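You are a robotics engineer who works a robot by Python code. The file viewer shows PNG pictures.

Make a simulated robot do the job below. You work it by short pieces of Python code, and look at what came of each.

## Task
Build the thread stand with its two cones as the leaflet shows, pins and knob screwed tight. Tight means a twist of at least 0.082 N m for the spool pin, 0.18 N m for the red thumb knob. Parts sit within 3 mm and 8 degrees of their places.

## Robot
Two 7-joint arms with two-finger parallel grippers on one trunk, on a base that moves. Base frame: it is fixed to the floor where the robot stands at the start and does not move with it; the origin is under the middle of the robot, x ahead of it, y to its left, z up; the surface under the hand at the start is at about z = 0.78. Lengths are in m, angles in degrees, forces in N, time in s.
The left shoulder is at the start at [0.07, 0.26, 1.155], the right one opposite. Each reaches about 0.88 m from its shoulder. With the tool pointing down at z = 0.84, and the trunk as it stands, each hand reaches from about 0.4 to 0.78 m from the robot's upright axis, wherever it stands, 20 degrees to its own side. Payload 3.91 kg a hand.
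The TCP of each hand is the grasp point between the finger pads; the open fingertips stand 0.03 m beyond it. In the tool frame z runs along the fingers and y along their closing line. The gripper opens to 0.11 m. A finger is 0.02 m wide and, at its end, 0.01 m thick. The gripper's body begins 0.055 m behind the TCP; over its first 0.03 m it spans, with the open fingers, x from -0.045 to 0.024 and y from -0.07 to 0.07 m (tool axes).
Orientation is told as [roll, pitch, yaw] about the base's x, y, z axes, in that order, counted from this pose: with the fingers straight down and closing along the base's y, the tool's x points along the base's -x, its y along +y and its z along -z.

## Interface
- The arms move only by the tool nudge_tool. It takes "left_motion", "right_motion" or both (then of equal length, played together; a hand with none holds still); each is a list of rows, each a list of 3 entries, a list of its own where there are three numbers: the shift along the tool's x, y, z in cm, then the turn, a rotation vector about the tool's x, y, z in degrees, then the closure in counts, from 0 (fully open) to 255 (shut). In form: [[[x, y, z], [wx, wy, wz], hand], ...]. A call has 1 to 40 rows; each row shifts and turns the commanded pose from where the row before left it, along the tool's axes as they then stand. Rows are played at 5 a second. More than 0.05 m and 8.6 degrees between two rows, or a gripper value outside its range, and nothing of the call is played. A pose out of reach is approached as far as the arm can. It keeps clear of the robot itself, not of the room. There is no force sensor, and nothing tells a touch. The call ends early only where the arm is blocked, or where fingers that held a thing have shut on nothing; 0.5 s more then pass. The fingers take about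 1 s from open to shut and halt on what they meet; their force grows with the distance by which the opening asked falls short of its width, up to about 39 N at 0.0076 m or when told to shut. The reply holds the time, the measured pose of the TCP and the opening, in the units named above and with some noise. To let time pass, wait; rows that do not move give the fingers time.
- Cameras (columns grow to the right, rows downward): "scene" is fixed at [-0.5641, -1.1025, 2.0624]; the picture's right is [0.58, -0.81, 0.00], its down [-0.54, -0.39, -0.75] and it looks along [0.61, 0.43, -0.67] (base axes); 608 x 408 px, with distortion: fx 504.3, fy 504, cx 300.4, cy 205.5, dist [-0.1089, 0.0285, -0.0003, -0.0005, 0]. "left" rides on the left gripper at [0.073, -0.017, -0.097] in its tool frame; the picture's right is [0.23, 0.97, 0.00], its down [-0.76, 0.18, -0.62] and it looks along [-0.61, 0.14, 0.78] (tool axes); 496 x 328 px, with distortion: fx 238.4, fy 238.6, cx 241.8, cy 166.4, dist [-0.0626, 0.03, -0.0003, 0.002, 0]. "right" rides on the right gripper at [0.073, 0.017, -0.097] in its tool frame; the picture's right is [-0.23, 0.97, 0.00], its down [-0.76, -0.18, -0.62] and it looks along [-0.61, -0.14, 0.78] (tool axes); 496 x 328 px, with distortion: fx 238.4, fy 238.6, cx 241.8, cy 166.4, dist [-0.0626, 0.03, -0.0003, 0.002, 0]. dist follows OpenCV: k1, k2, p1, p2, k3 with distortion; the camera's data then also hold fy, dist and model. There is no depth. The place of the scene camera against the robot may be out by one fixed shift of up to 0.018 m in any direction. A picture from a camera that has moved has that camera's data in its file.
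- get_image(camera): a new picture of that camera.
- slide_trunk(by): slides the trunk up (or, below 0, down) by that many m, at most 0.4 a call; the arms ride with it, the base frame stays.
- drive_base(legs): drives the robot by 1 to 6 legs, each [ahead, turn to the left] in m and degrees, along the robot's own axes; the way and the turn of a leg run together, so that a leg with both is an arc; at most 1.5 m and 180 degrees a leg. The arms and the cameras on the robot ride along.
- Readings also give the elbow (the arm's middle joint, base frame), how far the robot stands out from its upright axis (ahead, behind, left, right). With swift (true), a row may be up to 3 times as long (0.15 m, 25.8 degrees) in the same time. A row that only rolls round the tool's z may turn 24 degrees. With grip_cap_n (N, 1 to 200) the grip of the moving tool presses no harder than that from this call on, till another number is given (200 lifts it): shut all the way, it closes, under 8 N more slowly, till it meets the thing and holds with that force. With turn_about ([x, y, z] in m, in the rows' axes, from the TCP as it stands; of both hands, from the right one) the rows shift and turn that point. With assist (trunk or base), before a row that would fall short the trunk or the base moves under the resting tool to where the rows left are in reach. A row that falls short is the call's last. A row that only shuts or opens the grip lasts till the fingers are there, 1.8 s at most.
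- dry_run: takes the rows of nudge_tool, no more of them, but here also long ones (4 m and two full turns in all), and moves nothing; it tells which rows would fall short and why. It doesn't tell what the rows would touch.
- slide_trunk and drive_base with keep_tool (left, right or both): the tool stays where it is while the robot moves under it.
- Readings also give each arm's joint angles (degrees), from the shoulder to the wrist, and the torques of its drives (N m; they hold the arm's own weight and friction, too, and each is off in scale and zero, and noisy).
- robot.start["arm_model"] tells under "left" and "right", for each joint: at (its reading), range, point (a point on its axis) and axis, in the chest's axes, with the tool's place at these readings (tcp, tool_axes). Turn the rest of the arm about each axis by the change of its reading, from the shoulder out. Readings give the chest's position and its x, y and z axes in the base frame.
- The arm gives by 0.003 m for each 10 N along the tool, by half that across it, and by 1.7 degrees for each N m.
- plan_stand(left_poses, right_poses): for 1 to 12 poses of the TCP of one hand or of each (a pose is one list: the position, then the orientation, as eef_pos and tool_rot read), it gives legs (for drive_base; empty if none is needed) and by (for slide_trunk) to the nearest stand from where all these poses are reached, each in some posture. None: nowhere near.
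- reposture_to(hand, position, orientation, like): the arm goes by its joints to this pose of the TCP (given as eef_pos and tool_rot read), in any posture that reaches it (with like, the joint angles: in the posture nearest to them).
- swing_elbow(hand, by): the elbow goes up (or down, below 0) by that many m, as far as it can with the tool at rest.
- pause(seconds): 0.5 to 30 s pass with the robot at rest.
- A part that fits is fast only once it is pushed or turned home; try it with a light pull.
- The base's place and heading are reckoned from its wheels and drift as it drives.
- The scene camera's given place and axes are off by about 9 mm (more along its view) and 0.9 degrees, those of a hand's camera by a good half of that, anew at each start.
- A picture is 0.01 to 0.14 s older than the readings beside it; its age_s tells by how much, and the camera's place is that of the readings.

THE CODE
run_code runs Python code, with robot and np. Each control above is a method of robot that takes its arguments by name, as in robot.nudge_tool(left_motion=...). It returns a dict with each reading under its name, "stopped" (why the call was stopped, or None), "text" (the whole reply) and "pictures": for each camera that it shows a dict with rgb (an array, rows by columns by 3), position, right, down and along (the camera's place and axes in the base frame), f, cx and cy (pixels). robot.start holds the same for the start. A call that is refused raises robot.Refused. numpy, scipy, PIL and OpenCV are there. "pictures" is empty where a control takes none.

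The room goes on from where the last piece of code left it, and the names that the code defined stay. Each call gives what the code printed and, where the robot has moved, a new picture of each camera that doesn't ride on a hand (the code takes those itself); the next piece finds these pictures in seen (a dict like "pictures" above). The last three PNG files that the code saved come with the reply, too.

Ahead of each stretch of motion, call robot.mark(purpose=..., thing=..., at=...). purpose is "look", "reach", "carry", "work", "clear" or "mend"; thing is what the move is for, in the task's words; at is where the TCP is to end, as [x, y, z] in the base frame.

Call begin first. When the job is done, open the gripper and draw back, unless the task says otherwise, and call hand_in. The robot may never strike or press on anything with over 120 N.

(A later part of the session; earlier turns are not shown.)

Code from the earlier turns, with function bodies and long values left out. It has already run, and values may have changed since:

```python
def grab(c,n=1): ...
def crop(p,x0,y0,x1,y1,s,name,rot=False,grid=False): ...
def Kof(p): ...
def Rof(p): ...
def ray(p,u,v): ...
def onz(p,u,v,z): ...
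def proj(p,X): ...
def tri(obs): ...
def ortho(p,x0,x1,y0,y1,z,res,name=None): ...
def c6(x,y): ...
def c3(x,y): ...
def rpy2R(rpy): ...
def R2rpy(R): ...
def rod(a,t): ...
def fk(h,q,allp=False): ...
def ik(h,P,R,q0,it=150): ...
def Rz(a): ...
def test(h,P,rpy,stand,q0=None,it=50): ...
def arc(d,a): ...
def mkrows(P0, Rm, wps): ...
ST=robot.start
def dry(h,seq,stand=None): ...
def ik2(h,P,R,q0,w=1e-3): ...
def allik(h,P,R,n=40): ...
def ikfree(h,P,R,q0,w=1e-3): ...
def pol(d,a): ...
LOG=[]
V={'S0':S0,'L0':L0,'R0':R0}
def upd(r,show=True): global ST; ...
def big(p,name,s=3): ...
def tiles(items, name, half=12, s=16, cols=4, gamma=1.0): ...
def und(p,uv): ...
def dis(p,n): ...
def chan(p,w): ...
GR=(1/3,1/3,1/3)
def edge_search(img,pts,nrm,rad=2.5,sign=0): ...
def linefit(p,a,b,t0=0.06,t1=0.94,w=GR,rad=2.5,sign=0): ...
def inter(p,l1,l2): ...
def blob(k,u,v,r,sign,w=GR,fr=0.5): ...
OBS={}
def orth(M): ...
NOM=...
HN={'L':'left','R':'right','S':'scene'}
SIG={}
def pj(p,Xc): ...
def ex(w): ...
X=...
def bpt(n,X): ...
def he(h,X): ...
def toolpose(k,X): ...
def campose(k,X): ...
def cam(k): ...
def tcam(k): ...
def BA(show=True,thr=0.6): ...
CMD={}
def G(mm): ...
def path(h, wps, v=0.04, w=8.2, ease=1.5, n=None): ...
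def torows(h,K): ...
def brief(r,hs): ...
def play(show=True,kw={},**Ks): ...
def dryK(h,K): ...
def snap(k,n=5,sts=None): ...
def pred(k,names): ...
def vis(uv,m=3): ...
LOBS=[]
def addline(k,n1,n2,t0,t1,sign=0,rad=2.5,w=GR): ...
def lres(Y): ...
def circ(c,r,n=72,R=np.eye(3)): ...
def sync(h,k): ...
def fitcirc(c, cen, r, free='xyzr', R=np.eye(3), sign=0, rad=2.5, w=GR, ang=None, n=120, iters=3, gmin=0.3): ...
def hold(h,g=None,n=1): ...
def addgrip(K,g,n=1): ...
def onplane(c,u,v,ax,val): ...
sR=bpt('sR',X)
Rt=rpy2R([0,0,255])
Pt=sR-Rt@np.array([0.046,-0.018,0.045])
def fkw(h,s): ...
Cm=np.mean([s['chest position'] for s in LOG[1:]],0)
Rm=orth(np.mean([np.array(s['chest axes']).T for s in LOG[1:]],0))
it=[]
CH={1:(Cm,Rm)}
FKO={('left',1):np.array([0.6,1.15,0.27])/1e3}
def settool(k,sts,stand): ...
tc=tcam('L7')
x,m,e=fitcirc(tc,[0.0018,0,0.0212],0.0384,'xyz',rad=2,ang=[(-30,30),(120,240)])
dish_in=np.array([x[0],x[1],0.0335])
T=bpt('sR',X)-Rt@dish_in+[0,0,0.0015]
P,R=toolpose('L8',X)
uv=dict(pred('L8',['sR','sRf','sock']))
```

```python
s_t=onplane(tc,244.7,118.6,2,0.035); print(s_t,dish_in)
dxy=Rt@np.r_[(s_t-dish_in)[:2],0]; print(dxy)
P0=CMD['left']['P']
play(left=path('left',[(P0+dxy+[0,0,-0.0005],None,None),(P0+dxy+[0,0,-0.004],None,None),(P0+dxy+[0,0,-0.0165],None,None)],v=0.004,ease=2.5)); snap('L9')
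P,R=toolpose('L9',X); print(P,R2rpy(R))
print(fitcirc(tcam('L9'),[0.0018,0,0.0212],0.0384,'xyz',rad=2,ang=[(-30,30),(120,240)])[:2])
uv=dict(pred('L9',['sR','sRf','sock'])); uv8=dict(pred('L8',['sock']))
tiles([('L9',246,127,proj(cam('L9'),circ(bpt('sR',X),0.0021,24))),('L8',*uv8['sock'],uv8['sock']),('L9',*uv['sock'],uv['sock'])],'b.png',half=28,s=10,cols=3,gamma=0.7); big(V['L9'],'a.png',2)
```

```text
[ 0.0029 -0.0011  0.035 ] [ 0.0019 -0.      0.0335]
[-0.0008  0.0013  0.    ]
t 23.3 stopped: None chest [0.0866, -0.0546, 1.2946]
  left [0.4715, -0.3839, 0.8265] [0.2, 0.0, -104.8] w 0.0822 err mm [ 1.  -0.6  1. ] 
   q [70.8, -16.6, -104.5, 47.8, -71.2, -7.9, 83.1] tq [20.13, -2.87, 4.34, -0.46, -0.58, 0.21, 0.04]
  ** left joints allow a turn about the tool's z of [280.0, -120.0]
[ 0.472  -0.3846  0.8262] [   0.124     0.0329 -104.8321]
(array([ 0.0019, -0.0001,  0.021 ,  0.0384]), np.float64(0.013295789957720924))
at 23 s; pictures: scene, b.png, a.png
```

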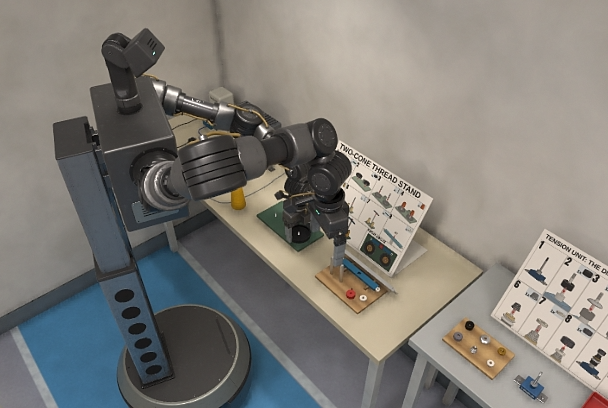

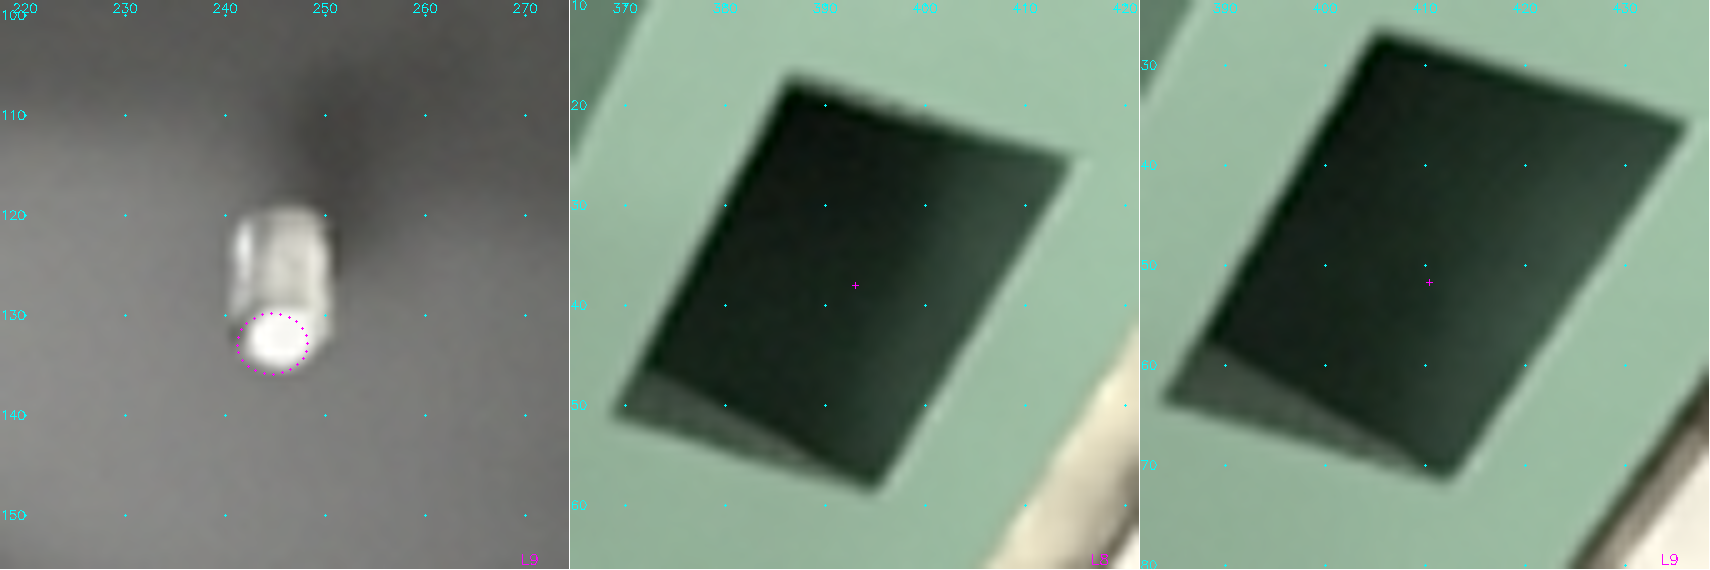

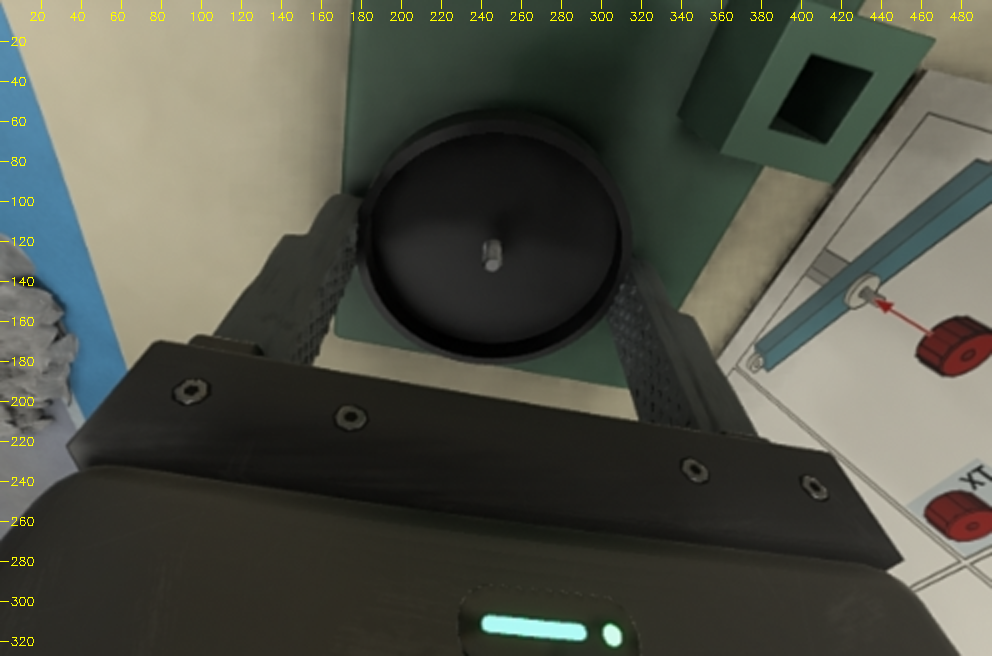

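```python
def quadc(k,c4):
    n=np.c_[und(V[k],c4),np.ones(4)]; return inter(V[k],np.cross(n[0],n[2]),np.cross(n[1],n[3]))
q8=[(386.0,16.6),(415.2,25.3),(395.3,59.0),(368.2,51.2)]; q9=[(404.8,26.2),(436.8,35.8),(412.5,72.2),(383.2,63.8)]
OBS[('sock','L8')]=quadc('L8',q8); OBS[('sock','L9')]=quadc('L9',q9); OBS[('sR','L9')]=(245.5,132.5); OBS[('sR','L8')]=(244.7,118.6); SIG[('sR','L8')]=0.4
BA(False); print(X['base'],X['bdim'],X['left'],bpt('sR',X),bpt('sL',X),bpt('sock',X))
cs=np.array([onz(cam('L9'),*c,bpt('sock',X)[2]) for c in q9]); print(cs,np.linalg.norm(cs-np.roll(cs,1,0),axis=1))
tiles([('L1',440,228),('L2',400,180),('S0',258,145),('S2',258,145)],'a.png',half=28,s=10,cols=2)
print(tri([(cam('L1'),448,240),(cam('L2'),408,186)]))
```

```text
[ 500.4731 -323.4665  791.7381  -15.1234] [ 60.9691 118.7147 -12.0889  64.8603  15.1342  42.7497  32.1396] [ 0.8785 -0.8388 -7.6885  0.4418 -0.4965  0.2484] [ 0.4719 -0.3829  0.8069] [ 0.5057 -0.2577  0.8069] [ 0.5417 -0.3346  0.8239]
[[ 0.5365 -0.3255  0.8239]
 [ 0.5508 -0.3294  0.8239]
 [ 0.5469 -0.3437  0.8239]
 [ 0.5326 -0.3398  0.8239]] [0.0148 0.0148 0.0148 0.0148]
(array([ 0.7115, -0.0217,  0.9329]), [array([ 0.1, -0. ]), array([-0.1,  0. ])])
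at 23 s; pictures: a.png
```

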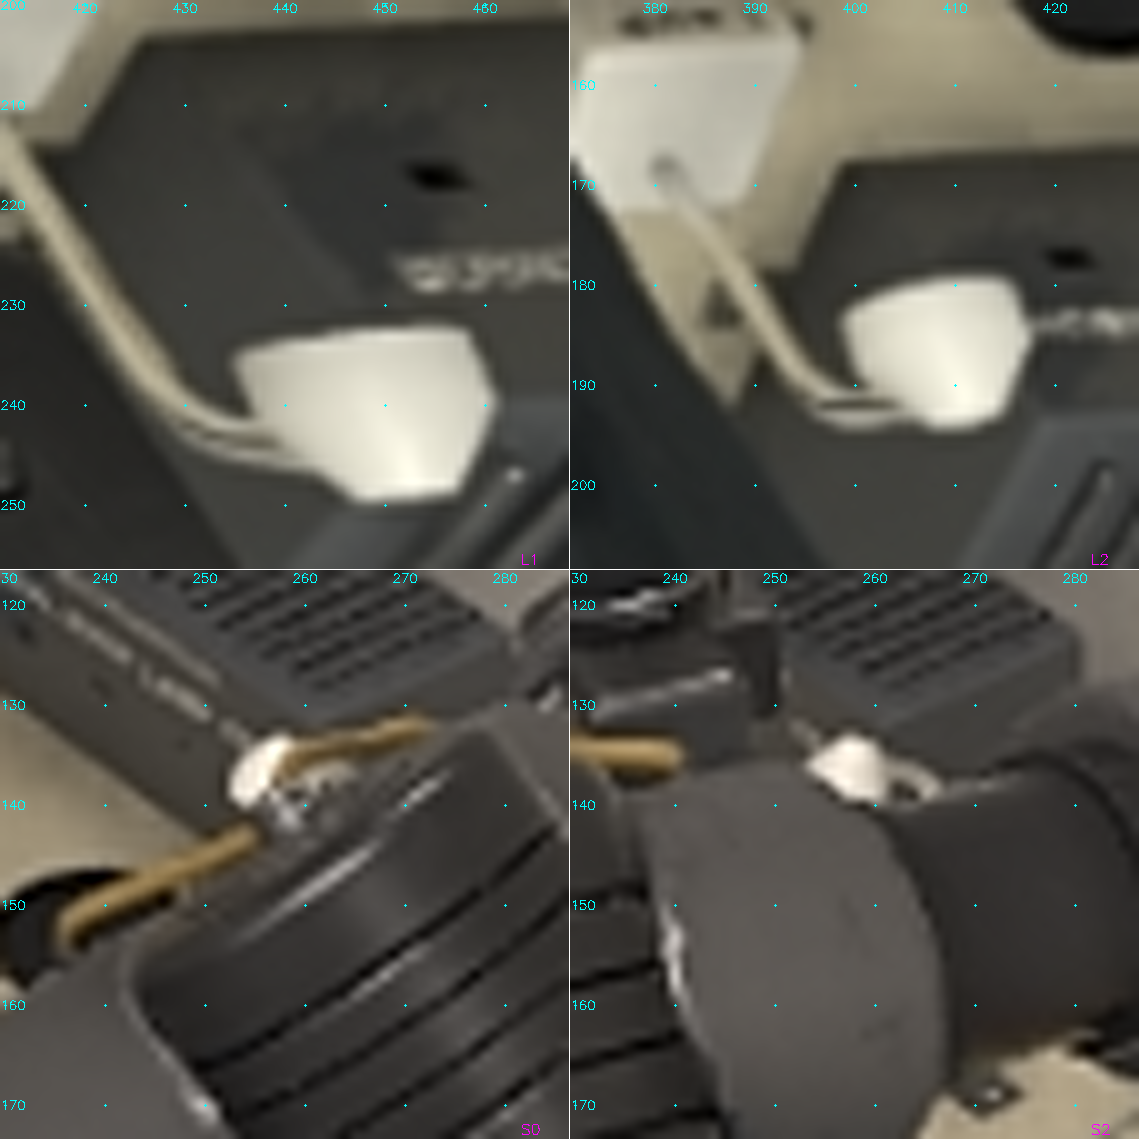

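```python
dA=onz(cam('L2'),*OBS[('dA','L2')],0.7812); print(dA)
CMD['left']['P']=CMD['left']['P']+np.array([0.0012,-0.0015,0.0003])
P0=CMD['left']['P']
robot.mark(purpose='clear',thing='black dish',at=[P0[0],P0[1],0.86])
play(left=hold('left',G(97)))
K=path('left',[(P0+[0,0.002,0.035],None,None),([0.52,-0.22,0.965],272,None),([0.60,0.0,0.995],300,None),([0.72,0.112,0.945],326,None),([dA[0],dA[1],0.845],330,None)])
t=dryK('left',K); print(len(K),t)
if t.startswith('every'):
    robot.mark(purpose='reach',thing='second black dish',at=[dA[0],dA[1],0.813])
    play(left=K); snap('L10'); P,R=toolpose('L10',X); print(P,R2rpy(R))
    big(V['L10'],'a.png',2)
    x,m,e=fitcirc(cam('L10'),[dA[0],dA[1],0.7915],0.0415,'xyz',rad=4,ang=[(-120,60)],sign=1); print(x,m)
    tiles([('L10',*proj(cam('L10'),x[:3])[0],np.vstack([e,proj(cam('L10'),circ(x[:3]-[0,0,0.0093],0.0035,24))]))],'b.png',half=65,s=7,cols=1,gamma=0.5)
```

```text
[0.7409 0.114  0.7812]
t 24.2 stopped: None chest [0.0869, -0.055, 1.2945]
  left [0.4707, -0.3843, 0.826] [0.1, 0.2, -104.9] w 0.097 err mm [-1.   0.5  0.2] 
   q [70.7, -16.7, -104.5, 47.9, -71.2, -8.0, 83.1] tq [23.14, -1.6, 5.43, -0.28, -0.31, -0.14, 0.08]
  ** left joints allow a turn about the tool's z of [280.0, -120.0]
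21 every row is in reach
t 28.9 stopped: None chest [0.0871, -0.0551, 1.2945]
  left [0.739, 0.1131, 0.8446] [0.1, 0.0, -30.2] w 0.097 err mm [-1.9 -0.9 -0.4] 
   q [82.5, 58.2, -119.7, 88.0, -53.7, -2.9, 122.1] tq [18.33, 4.38, 6.15, -0.94, -0.15, -0.14, 0.08]
  ** left joints allow a turn about the tool's z of [300.0, -50.0]
[0.7396 0.1129 0.8448] [  0.0771  -0.0463 -30.2239]
[0.7423 0.1158 0.7924 0.0415] 0.10621903735427686
at 29 s; pictures: scene, a.png, b.png
```

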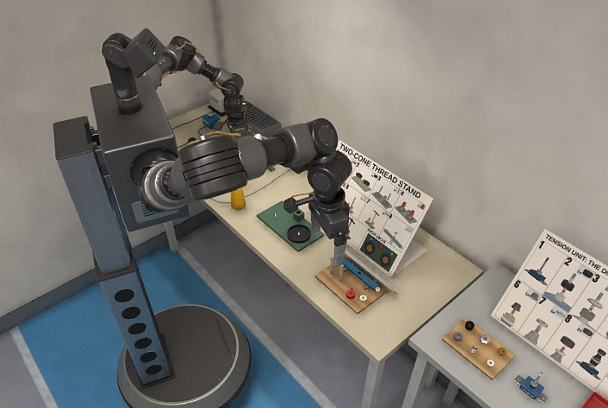

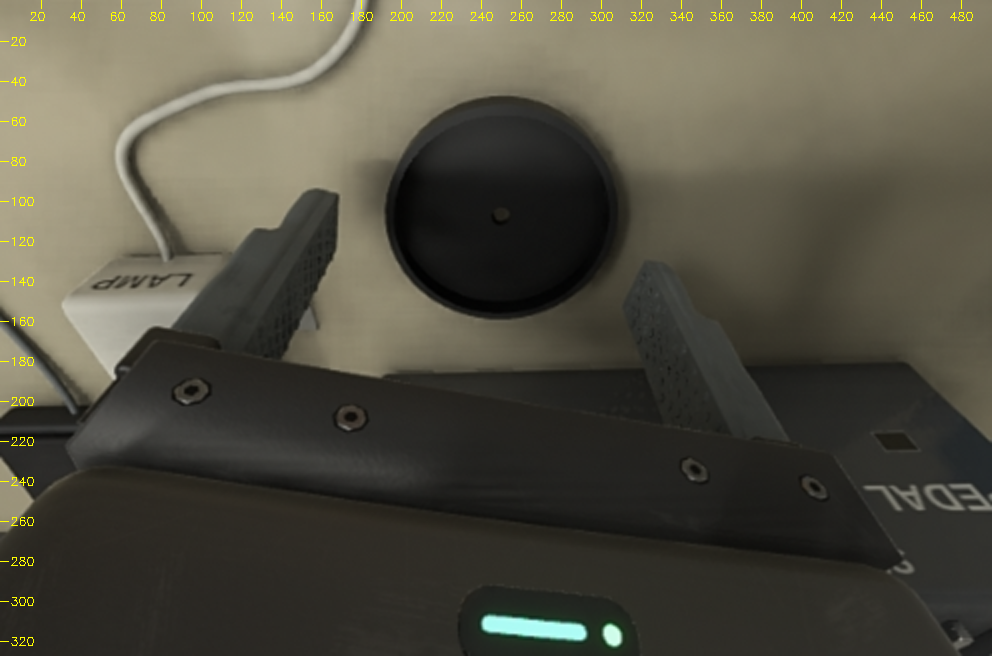

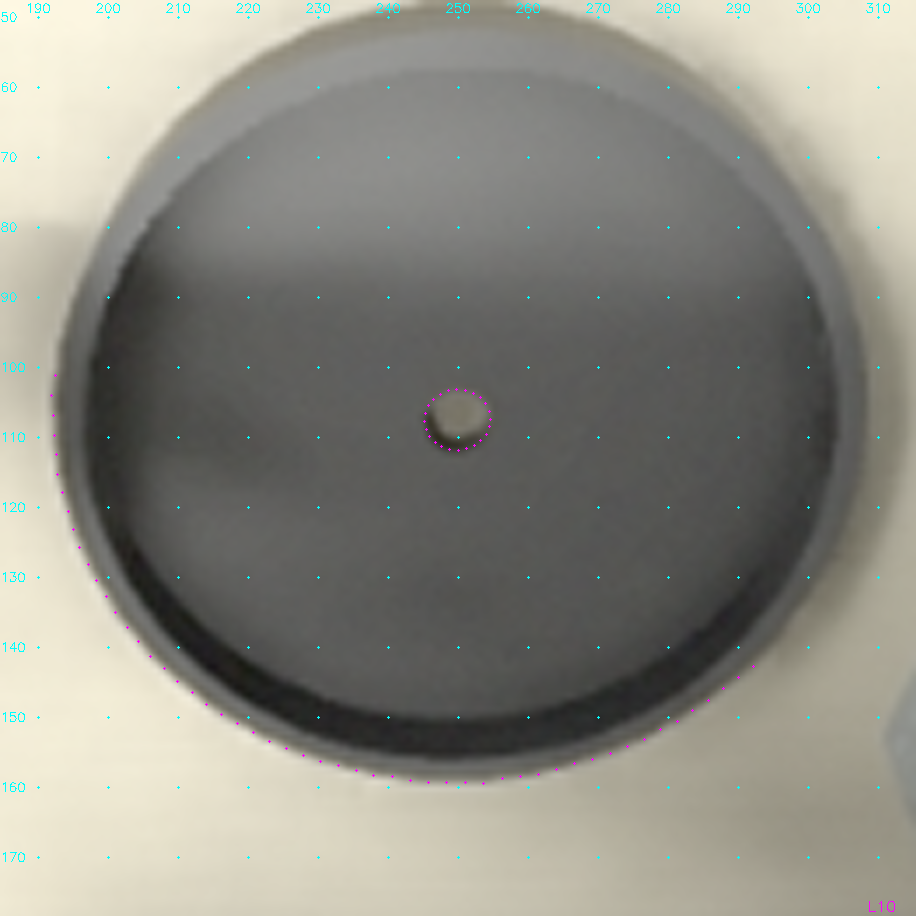

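```python
def psync(h,k):
    P,R=toolpose(k,X); print('offset mm',np.round((P-CMD[h]['P'])*1e3,2),'rpy',np.round(R2rpy(R),2)); CMD[h]['P']=P.copy()
psync('left','L10')
play(left=addgrip(path('left',[([0.7423,0.1158,0.813],None,None)],v=0.015),255)); snap('L11')
tc=tcam('L11'); x,m,e=fitcirc(tc,[0.0,0,0.0212],0.0384,'xyz',rad=2.5,ang=[(-30,30),(120,240)]); print(x,m)
x2,m,e=fitcirc(tc,[0.0,0,0.0212],0.0415,'xyz',rad=2.5,ang=[(30,60),(120,240)],sign=1); print(x2,m)
assert np.abs(x-x2)[:3].max()<0.0007 and abs(ST['left_gripper_width']-0.0822)<0.001
dish_in=np.array([x[0],x[1],x[2]+0.0124]); Rt=rpy2R([0,0,300])
T=bpt('sL',X)-Rt@dish_in+[0,0,0.0015]
K=path('left',[([0.738,0.116,0.86],None,None),([0.70,0.10,0.945],324,None),([0.59,-0.01,0.975],313,None),([0.525,-0.19,0.96],303,None),(T+[0,0,0.05],300,None),(T,300,None)],v=0.04,ease=2.5)
t=dryK('left',K); print(len(K),t)
if t.startswith('every'):
    robot.mark(purpose='carry',thing='black dish onto the left stud',at=list(T-[0,0,0.016]))
    play(left=K); snap('L12'); P,R=toolpose('L12',X); print(P,R2rpy(R),(V['L12']['Ps']-T)*1e3)
    tiles([('L12',246,124,proj(cam('L12'),circ(bpt('sL',X),0.0021,24))),('L12',246,124)],'b.png',half=12,s=24,cols=2,gamma=0.7); big(V['L12'],'a.png',2)
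```

```text
offset mm [-1.26 -1.13 -0.19] rpy [  0.08  -0.05 -30.22]
t 31.3 stopped: None chest [0.0854, -0.0549, 1.2961]
  left [0.7429, 0.1171, 0.8137] [0.0, -0.1, -30.0] w 0.0832 err mm [0.6 1.3 0.7] 
   q [77.8, 56.3, -119.4, 83.2, -49.9, -2.4, 120.3] tq [18.36, 5.4, 5.84, -1.32, -0.26, -0.02, 0.04]
  ** left joints allow a turn about the tool's z of [300.0, -60.0]
[ 0.0003 -0.      0.0206  0.0384] 0.12300489419209264
[ 0.001  -0.0001  0.0201  0.0415] 0.09374899603954098
Traceback (most recent call last):
  File "code26", line 8, in <module>
    assert np.abs(x-x2)[:3].max()<0.0007 and abs(ST['left_gripper_width']-0.0822)<0.001
           ^^^^^^^^^^^^^^^^^^^^^^^^^^^^^^^^^^^^^^^^^^^^^^^^^^^^^^^^^^^^^^^^^^^^^^^^^^^^
AssertionError
at 31 s; pictures: scene
```

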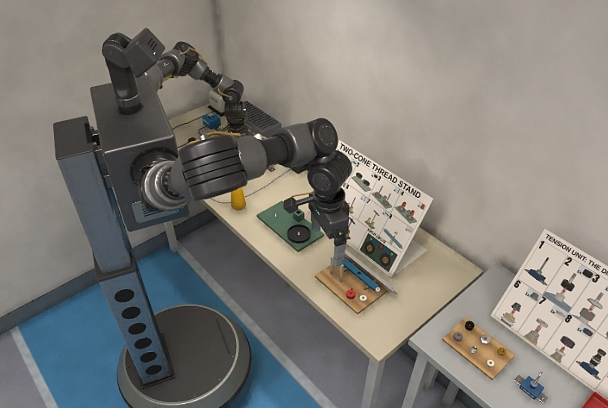

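```python
tiles([('L11',*proj(tc,x[:3])[0],np.vstack([proj(tc,circ(x[:3],0.0384)),proj(tc,circ(x[:3],0.0415)),proj(tc,circ(x[:3]+[0,0,0.0093],0.0035,24))]))],'a.png',half=80,s=7,cols=1,gamma=0.5)
```

```text
at 31 s; pictures: a.png
```

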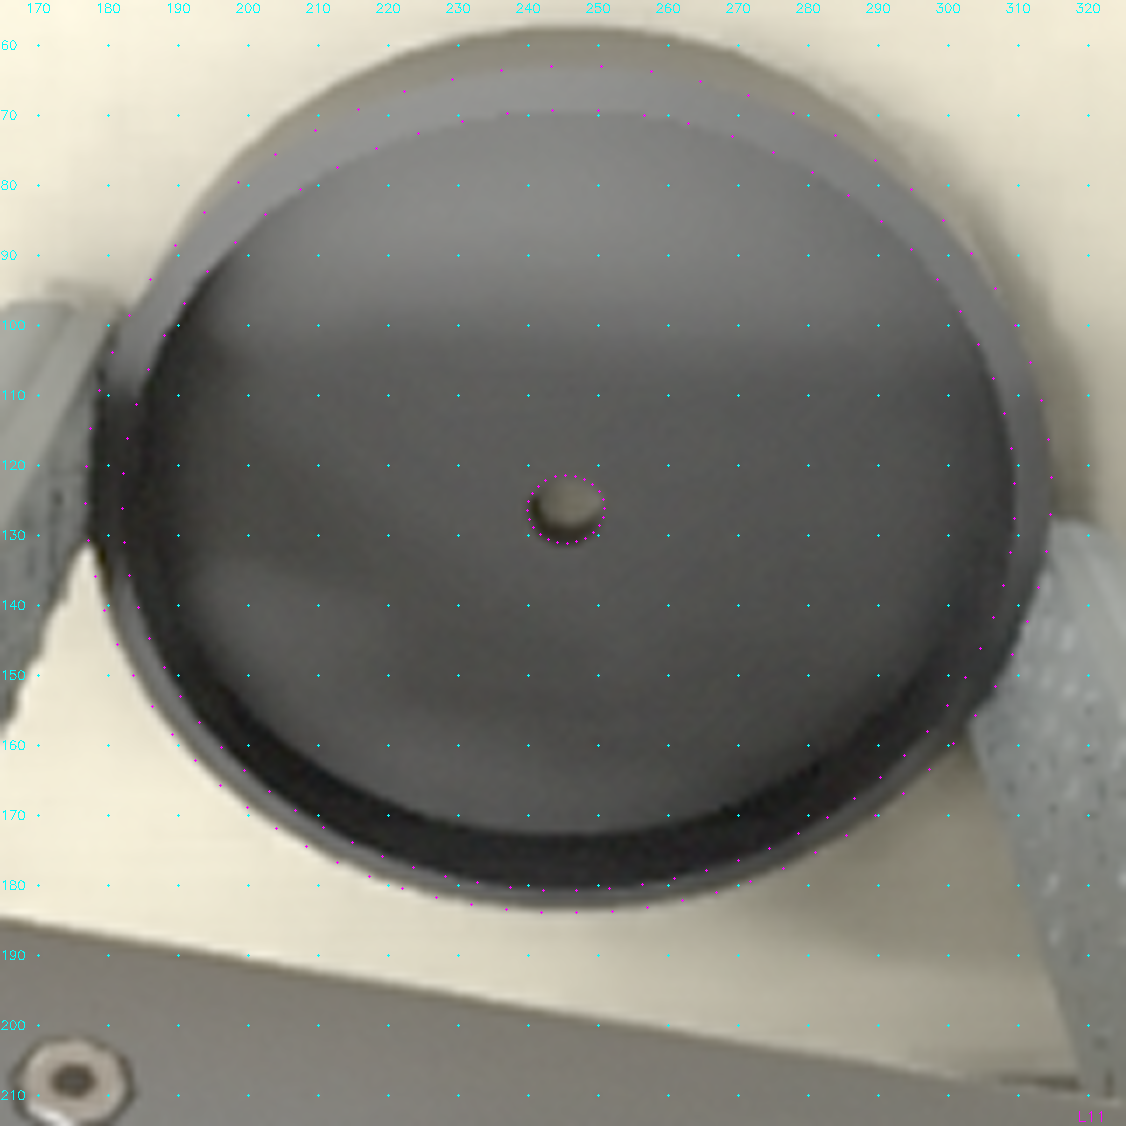

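```python
dish_in=np.array([x[0],x[1],x[2]+0.0124]); Rt=rpy2R([0,0,300])
T=bpt('sL',X)-Rt@dish_in+[0,0,0.0015]
psync('left','L11')
K=path('left',[([0.738,0.116,0.86],None,None),([0.70,0.10,0.945],324,None),([0.59,-0.01,0.975],313,None),([0.525,-0.19,0.96],303,None),(T+[0,0,0.05],300,None),(T,300,None)],v=0.04,ease=2.5)
t=dryK('left',K); print(len(K),t)
if t.startswith('every'):
    robot.mark(purpose='carry',thing='black dish onto the left stud',at=list(T-[0,0,0.016]))
    play(left=K); snap('L12'); P,R=toolpose('L12',X); print(P,R2rpy(R),(V['L12']['Ps']-T)*1e3)
    tiles([('L12',246,124,proj(cam('L12'),circ(bpt('sL',X),0.0021,24))),('L12',246,124)],'b.png',half=12,s=24,cols=2,gamma=0.7); big(V['L12'],'a.png',2)
```

```text
offset mm [0.58 0.61 0.67] rpy [  0.05  -0.09 -30.01]
19 every row is in reach
t 35.6 stopped: None chest [0.0872, -0.0552, 1.2956]
  left [0.5052, -0.257, 0.8413] [0.2, 0.0, -59.7] w 0.0832 err mm [-0.7  1.  -0.1] 
   q [80.2, 4.0, -116.2, 88.9, -63.0, -9.4, 147.7] tq [20.97, 0.74, 5.9, -0.37, 0.18, -0.24, 0.07]
  ** left joints allow a turn about the tool's z of [330.0, -30.0]
[ 0.5047 -0.2575  0.8414] [  0.1673  -0.0521 -59.6861] [[-2.0953  0.1137 -0.0384]
 [-0.7     0.9699 -0.0989]
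 [-0.8604  0.3469  0.2529]]
at 36 s; pictures: scene, b.png, a.png
```

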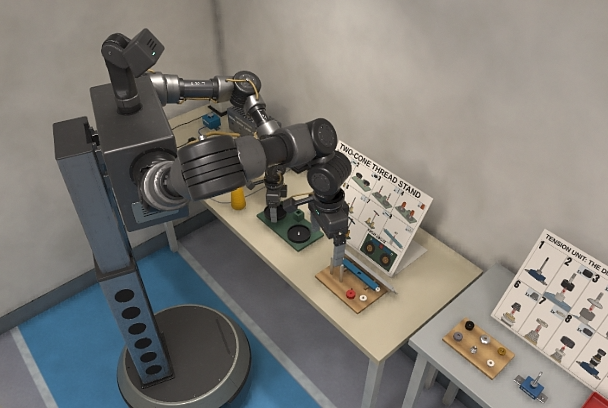

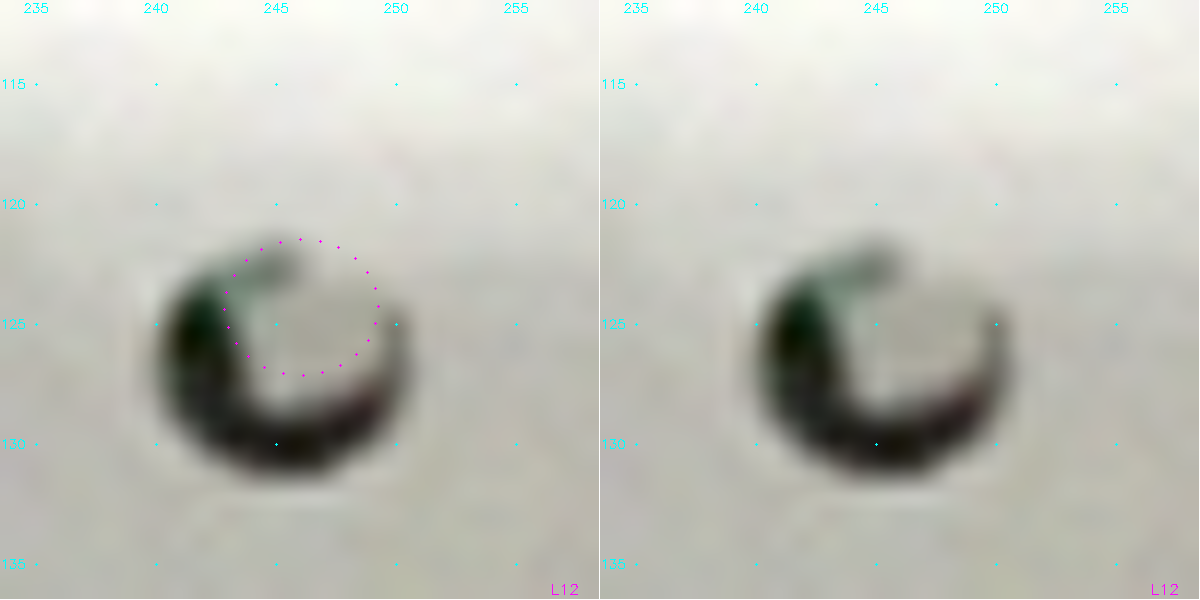

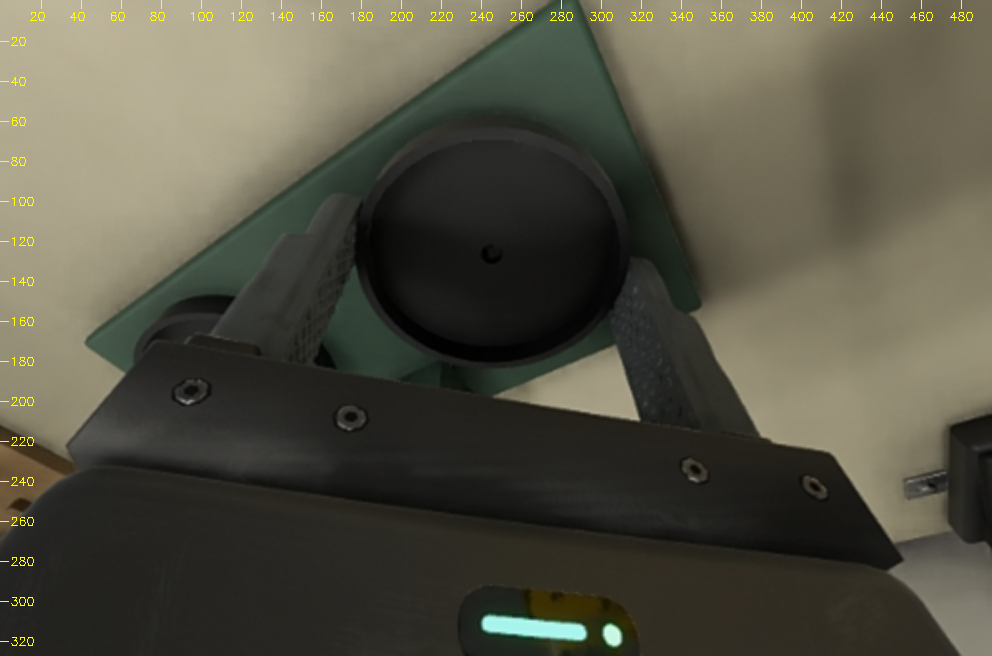

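```python
s_t=onplane(tc,246.7,125.6,2,0.0345); print(s_t,dish_in)
dxy=Rt@np.r_[(s_t-dish_in)[:2],0]; print(dxy)
psync('left','L12'); P0=CMD['left']['P']
play(left=path('left',[(P0+dxy+[0,0,-0.0005],None,None),(P0+dxy+[0,0,-0.004],None,None),(P0+dxy+[0,0,-0.0165],None,None)],v=0.004,ease=2.5)); snap('L13')
P,R=toolpose('L13',X); print(P,R2rpy(R))
print(fitcirc(tcam('L13'),[0.0003,0,0.0206],0.0384,'xyz',rad=2,ang=[(-30,30),(120,240)])[:2])
tiles([('L13',246,129,proj(cam('L13'),circ(bpt('sL',X),0.0021,24))),('L13',246,129)],'b.png',half=16,s=16,cols=2,gamma=0.7); big(V['L13'],'a.png',2)
```

```text
[-0.0015  0.0013  0.0345] [ 0.0003 -0.      0.033 ]
[ 0.002  -0.0009  0.    ]
offset mm [-1.22  0.48  0.04] rpy [  0.17  -0.05 -59.69]
t 37.2 stopped: None chest [0.0877, -0.0556, 1.2956]
  left [0.5071, -0.2575, 0.8267] [0.0, -0.1, -59.7] w 0.0832 err mm [0.4 0.9 1.8] 
   q [78.6, 3.7, -116.8, 86.4, -61.8, -9.7, 145.7] tq [20.33, 0.25, 5.65, -0.89, 0.08, -0.17, -0.04]
  ** left joints allow a turn about the tool's z of [330.0, -30.0]
[ 0.5073 -0.258   0.8266] [ -0.0139  -0.077  -59.705 ]
(array([ 0.0004, -0.    ,  0.0206,  0.0384]), np.float64(0.11661805830212715))
at 37 s; pictures: scene, b.png, a.png
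```

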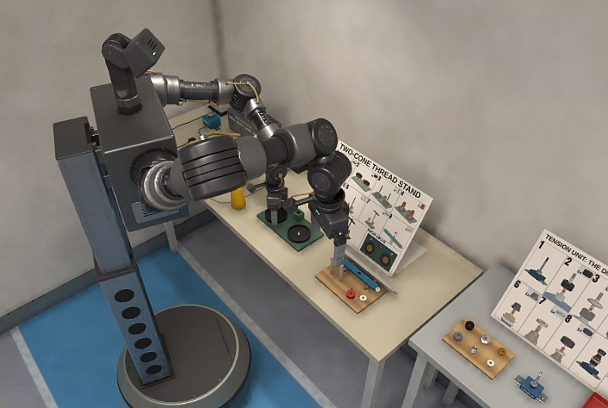

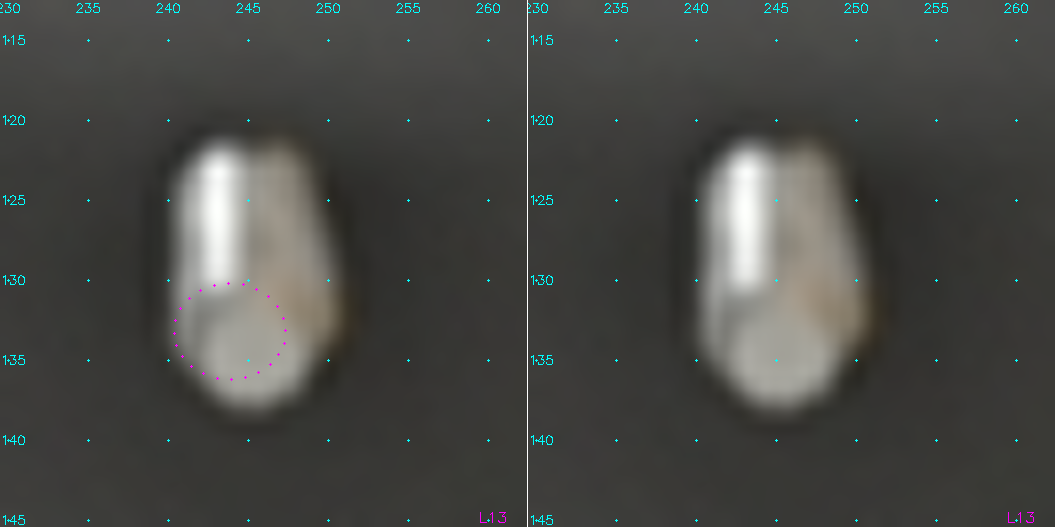

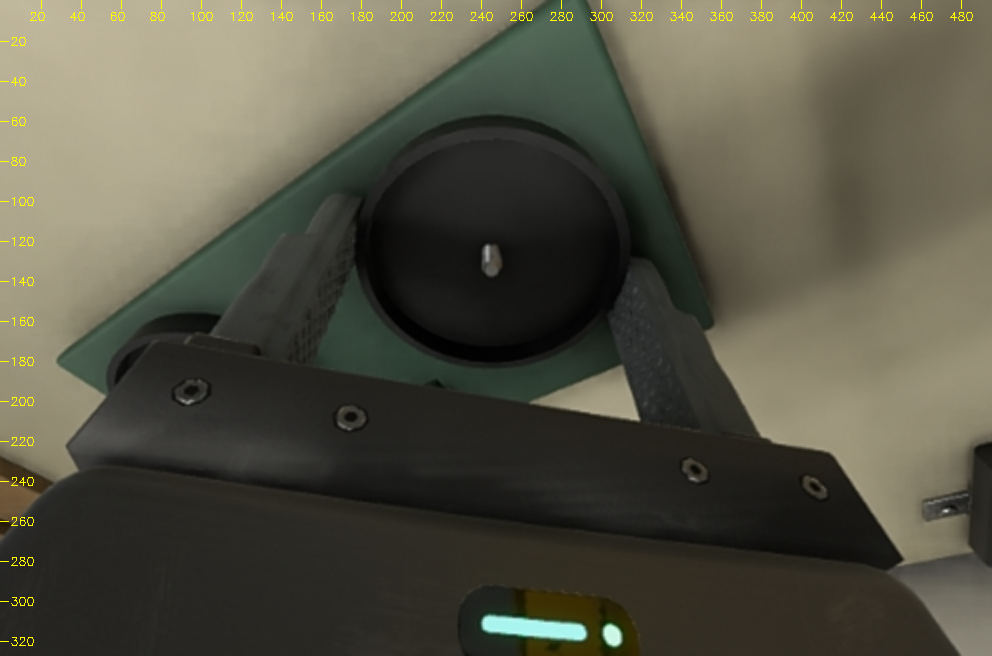

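```python
OBS[('sL','L13')]=(245.3,134.8); OBS[('sL','L12')]=(246.7,125.6); SIG[('sL','L12')]=0.5
OBS.update({('p1','R0'):(201.0,70.3),('p1','R1'):(416.6,116.4),('p1','S0'):(332,257.3),('p2','R0'):(167.3,69.7),('p2','S0'):(341.3,264.6)})
SIG[('p1','S0')]=SIG[('p2','S0')]=0.5
BA(False); print(X['base'],X['bdim'],X['left'],X['right']); print({n:bpt(n,X) for n in ('sL','sR','p1','p2','h1','h2')})
psync('left','L13'); P0=CMD['left']['P']; h2=bpt('h2',X)
robot.mark(purpose='clear',thing='black dish',at=[P0[0],P0[1],0.86])
play(left=hold('left',G(97)),show=False)
K=path('left',[(P0+[0,0.002,0.04],None,None),([0.525,-0.18,0.945],297,G(90)),([0.56,-0.02,0.96],292,G(75)),([0.582,0.11,0.94],287,G(62)),([h2[0],h2[1],0.875],285,G(58))])
t=dryK('left',K); print(len(K),t)
if t.startswith('every'):
    robot.mark(purpose='reach',thing='orange cone holder',at=[h2[0],h2[1],0.875])
    play(left=K); snap('L14'); big(V['L14'],'a.png',2)
c,Q=CH[1]
for P_,yaw in (([0.36,-0.60,1.05],-105),([0.39,-0.56,0.92],-105),([0.39,-0.56,0.85],-105),([0.506,-0.258,0.87],-55),([0.472,-0.383,0.87],-55)):
    q,e,m=ik2('right',Q.T@(np.array(P_)-c),Q.T@rpy2R([0,0,yaw]),[100,30,-120,95,-55,10,-140]); print(P_,np.round(q,1),e,m)
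```

```text
[ 500.6645 -323.3686  792.108   -15.1611] [ 60.965  118.6991 -12.0392  64.8391  15.2328  42.7479  32.0762] [ 1.1003 -0.8804 -7.8875  0.4328 -0.5291  0.2586] [-5.9399 -0.0167  3.0168  0.0611  0.3951 -0.0328]
{'sL': array([ 0.506 , -0.2576,  0.8073]), 'sR': array([ 0.4721, -0.3828,  0.8073]), 'p1': array([ 0.3897, -0.5712,  0.8675]), 'p2': array([ 0.3773, -0.6133,  0.8697]), 'h1': array([0.4997, 0.1119, 0.8195]), 'h2': array([0.5853, 0.1504, 0.822 ])}
offset mm [-0.19  0.3   1.49] rpy [ -0.02  -0.08 -59.7 ]
15 every row is in reach
t 41.6 stopped: None chest [0.0862, -0.0555, 1.2958]
  left [0.588, 0.151, 0.8737] [-0.2, 0.1, -75.0] w 0.0602 err mm [ 2.7  0.6 -1.3] 
   q [83.5, 72.4, -122.2, 123.0, -57.4, -21.3, 92.3] tq [12.13, 4.17, 5.46, 1.13, -0.21, -0.14, 0.07]
  ** left joints allow a turn about the tool's z of [260.0, -80.0]
[0.36, -0.6, 1.05] [ 113.5   37.7 -126.2  104.1  -65.    12.8 -134.1] 1.292277638068552e-06 18.96894629840301
[0.39, -0.56, 0.92] [  93.9   30.9 -121.5   95.7  -60.3    0.5 -133.4] 8.679806077443057e-07 23.67332940528248
[0.39, -0.56, 0.85] [  83.9   29.5 -119.3   87.6  -57.5   -4.  -139. ] 7.846410719365583e-07 26.513810385997935
[0.506, -0.258, 0.87] [  86.2  -13.2 -121.8   77.5  -59.     2.7 -154.9] 5.63391037418339e-06 9.827497394982856
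[0.472, -0.383, 0.87] [  91.1    1.8 -129.5   87.9  -50.6    2.4 -160.8] 4.706816305013751e-06 17.537611269977845
at 42 s; pictures: scene, a.png
```

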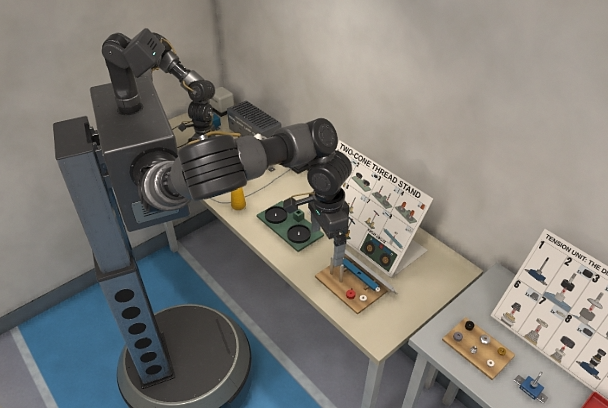

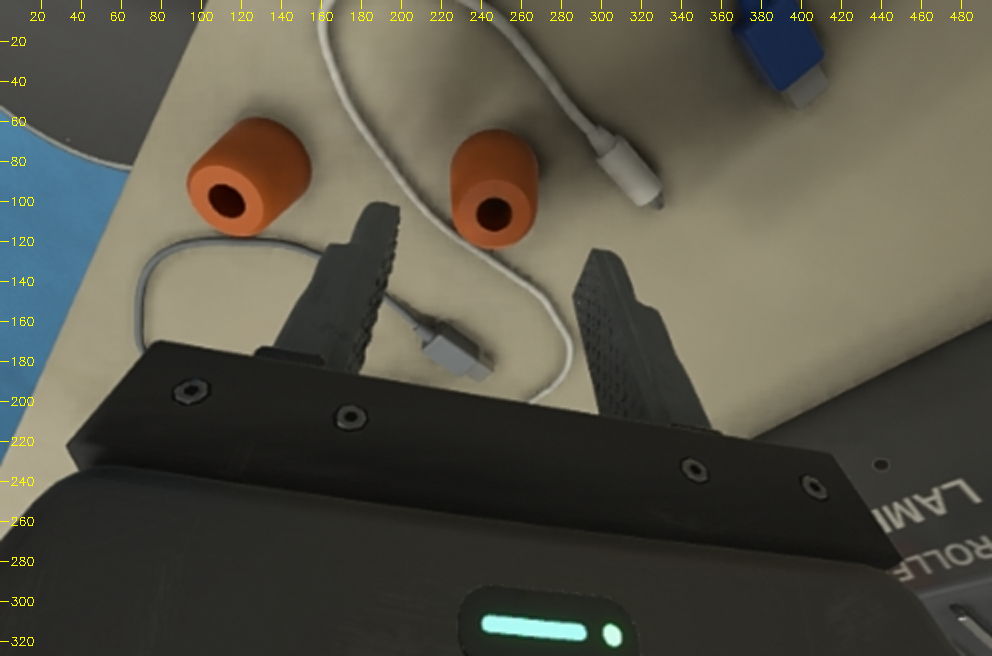

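```python
robot.mark(purpose='reach',thing='spool pin',at=[0.390,-0.571,0.865])
r=upd(robot.reposture_to(hand='right',position=[0.35,-0.55,1.03],orientation=[0,0,-105],like=[111,35,-126,106,-63,10,-130]))
CMD['right']={'P':np.array([0.35,-0.55,1.03]),'o':np.array([0,0,-105.]),'R':rpy2R([0,0,-105]),'g':0.}
snap('R3'); snap('S3'); big(V['R3'],'a.png'); print(V['R3']['fkd'],V['R3']['Ps'])
it=[]
for n,uv in pred('R3',['p1','p2','knob','eyeL','eyeR']):
    if vis(uv): it.append(('R3',*uv,uv)); print(n,uv)
tiles(it,'b.png',half=12,s=13,cols=5)
```

```text
t: 46.9
left_eef_pos: [0.588, 0.1505, 0.8735]
left_tool_rot: [-0.2, 0.1, -74.9]
left_gripper_width: 0.0602
left_joint angles: [83.4, 72.3, -122.3, 123.0, -57.2, -21.5, 92.3]
left_joint torques: [11.47, 3.43, 5.16, 0.94, -0.25, -0.06, 0.02]
left_elbow: [0.5878, 0.3504, 1.2643]
right_eef_pos: [0.3499, -0.5505, 1.029]
right_tool_rot: [0.0, -0.1, -104.9]
right_gripper_width: 0.1101
right_joint angles: [109.8, 36.4, -122.5, 112.7, -65.3, 6.9, -124.1]
right_joint torques: [17.25, -3.0, 8.31, -0.16, -0.3, 0.2, -0.04]
right_elbow: [0.1531, -0.6473, 1.3909]
trunk travel left (down, up): [-0.805, 0.135]
robot x, y, heading: [0.0877, -0.0554, -32.3]
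stands out: [0.558, 0.284, 0.689, 0.542]
chest position: [0.0871, -0.0543, 1.2959]
chest axes: [[0.8443, -0.5358, -0.0003], [0.5358, 0.8443, 0.0], [0.0002, -0.0002, 1.0]]
[ 0.0009  0.0006 -0.0003] [[ 0.3501 -0.5499  1.029 ]
 [ 0.3499 -0.5505  1.029 ]]
p1 [284.702   65.8202]
p2 [288.8106 105.7565]
knob [275.1319 128.4429]
eyeL [324.5357  28.4412]
eyeR [325.8446 144.2654]
at 47 s; pictures: scene, a.png, b.png
```

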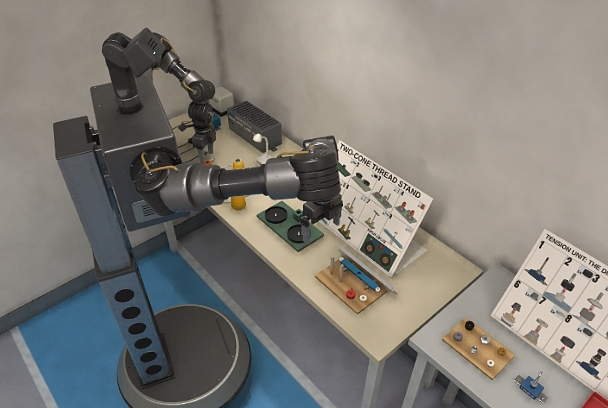

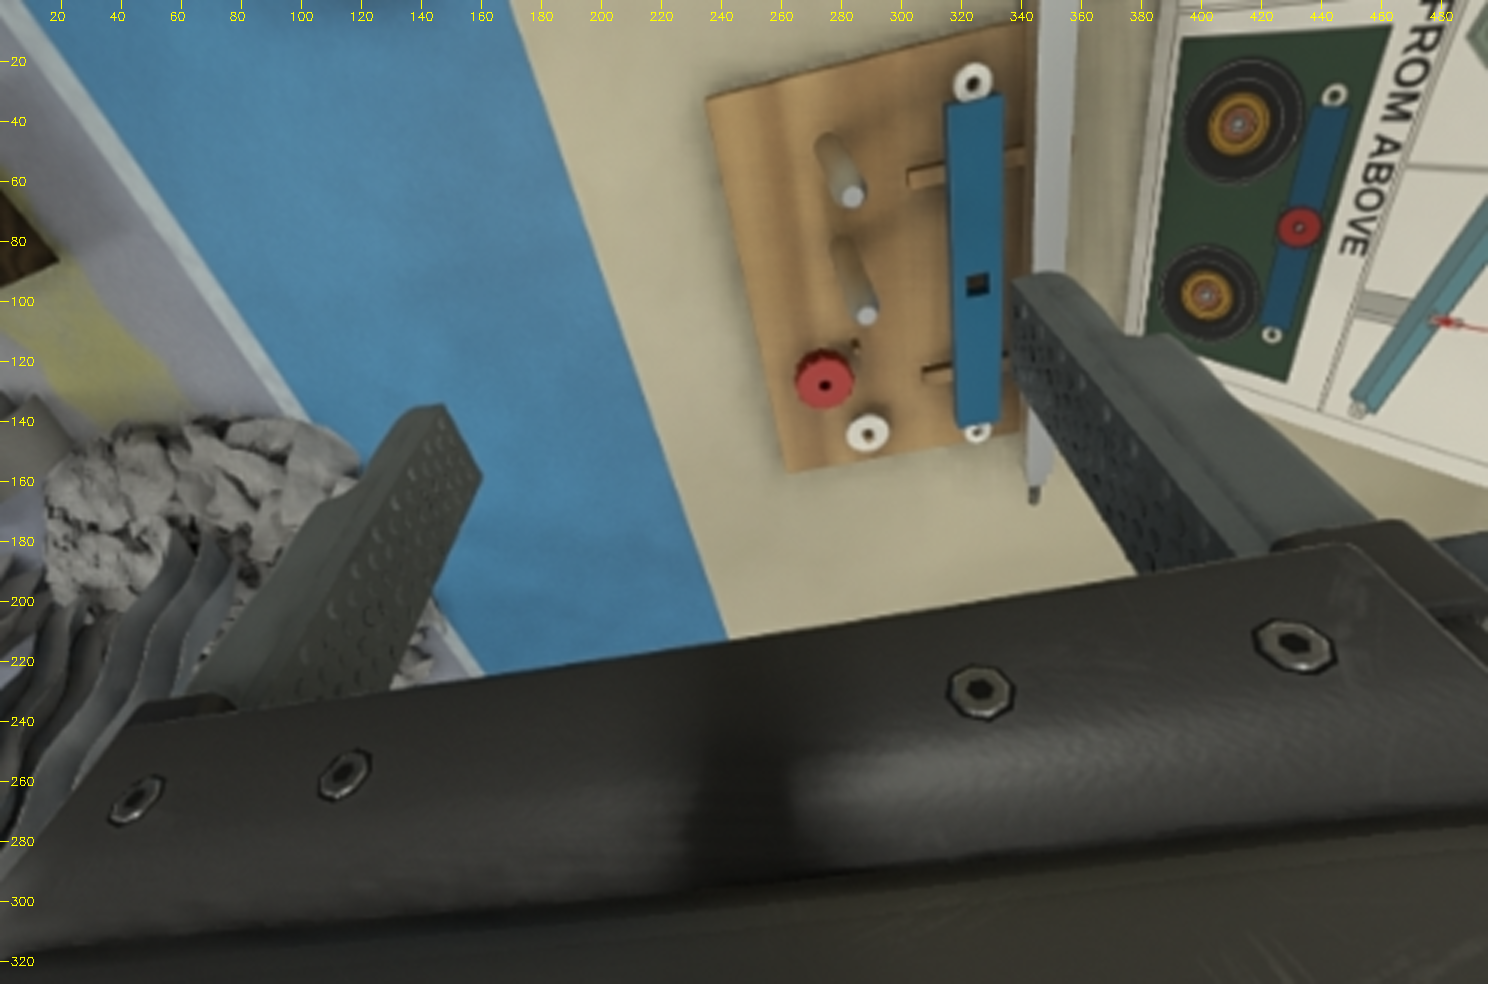

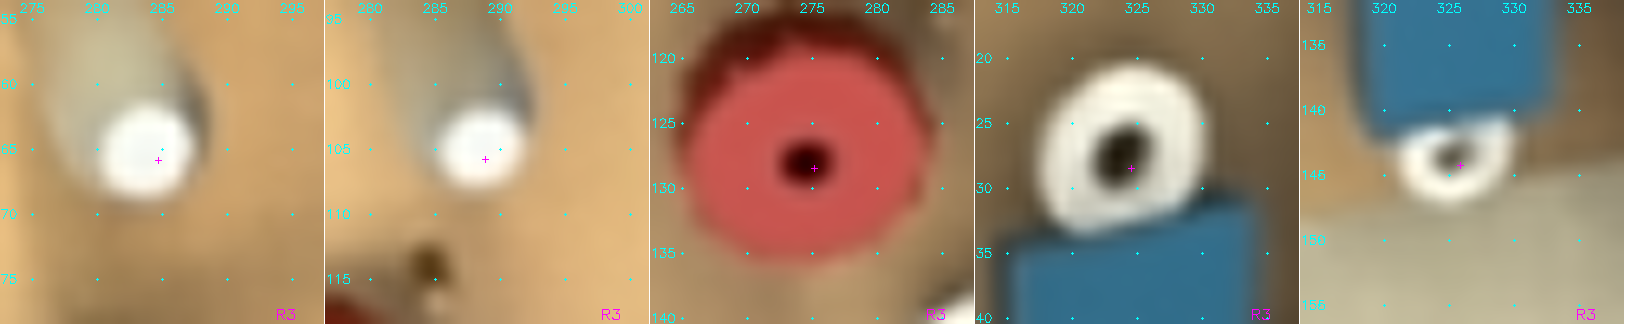

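```python
FKO[('right',1)]=np.array([0.6,0.9,0])/1e3; settool('R3',[ST],1)
for n,u,v,r_,sg in (('p1',283.8,65.2,7,1),('p2',288.5,104.8,7,1),('knob',274.6,128,4,-1),('eyeL',323.7,27.5,5,-1),('eyeR',325.4,143.6,3,-1)):
    OBS[(n,'R3')]=blob('R3',u,v,r_,sg,w=(0,0,1) if n[0]=='p' else GR); print(n,OBS[(n,'R3')])
OBS[('h1','L14')]=blob('L14',113,100,14,-1,w=(1,0,0)); OBS[('h2','L14')]=blob('L14',246.5,106.7,13,-1,w=(1,0,0))
OBS[('ah','R0')]=blob('R0',167.1,94.5,6,-1,w=(0,0,1)); OBS[('ah','R3')]=blob('R3',325.5,94.5,7,-1,w=(0,0,1))
BA(False); print(X['base'],X['left'],X['right']); print({n:bpt(n,X) for n in ('sL','sR','p1','p2','h1','h2','knob','ah')})
crop(V['S3'],300,130,445,285,9,'a.png')
p1=bpt('p1',X); psync('right','R3')
K=path('right',[(p1+[-0.003,0,0.07],-105,G(40)),(p1+[0,0,0.038],-105,G(30))],v=0.03)
play(right=K); snap('R4'); big(V['R4'],'b.png'); print(V['R4']['fkd'])
it=[]
for n,uv in pred('R4',['p1','p2','knob','eyeL','ah']):
    if vis(uv): it.append(('R4',*uv,uv)); print(n,uv)
tiles(it,'c.png',half=12,s=13,cols=5)
```

```text
p1 [283.6173  65.0164]
p2 [288.505  104.8141]
knob [274.5457 128.05  ]
eyeL [323.8033  27.6202]
eyeR [325.3825 143.5071]
[ 500.6022 -323.2617  792.1745  -15.1445] [ 1.1698 -0.908  -7.8917  0.4309 -0.5454  0.2468] [-5.8545 -0.0078  3.0377  0.0518  0.3496 -0.0285]
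{'sL': array([ 0.5059, -0.2575,  0.8074]), 'sR': array([ 0.4721, -0.3827,  0.8074]), 'p1': array([ 0.3895, -0.5709,  0.8675]), 'p2': array([ 0.3777, -0.6136,  0.8684]), 'h1': array([0.5002, 0.1128, 0.8183]), 'h2': array([0.5877, 0.1534, 0.8185]), 'knob': array([ 0.3438, -0.6703,  0.8035]), 'ah': array([ 0.4269, -0.6531,  0.807 ])}
offset mm [ 0.33 -0.69 -0.92] rpy [   0.05   -0.1  -104.97]
t 48.7 stopped: None chest [0.0872, -0.0541, 1.2958]
  right [0.3933, -0.5694, 0.9043] [-0.2, -0.1, -104.9] w 0.0294 err mm [ 3.8  1.5 -1.2] 
   q [93.7, 29.7, -125.3, 92.7, -56.7, 1.9, -135.0] tq [19.34, -1.13, 7.66, 0.62, -0.33, 0.15, -0.09]
  ** right joints allow a turn about the tool's z of [310.0, -40.0]
[-0.0009 -0.     -0.    ]
p1 [237.2547 125.5352]
p2 [251.232  179.2208]
knob [245.4237 185.0901]
eyeL [308.5856  55.837 ]
ah [313.8803 146.1395]
at 49 s; pictures: scene, a.png, b.png, c.png
```

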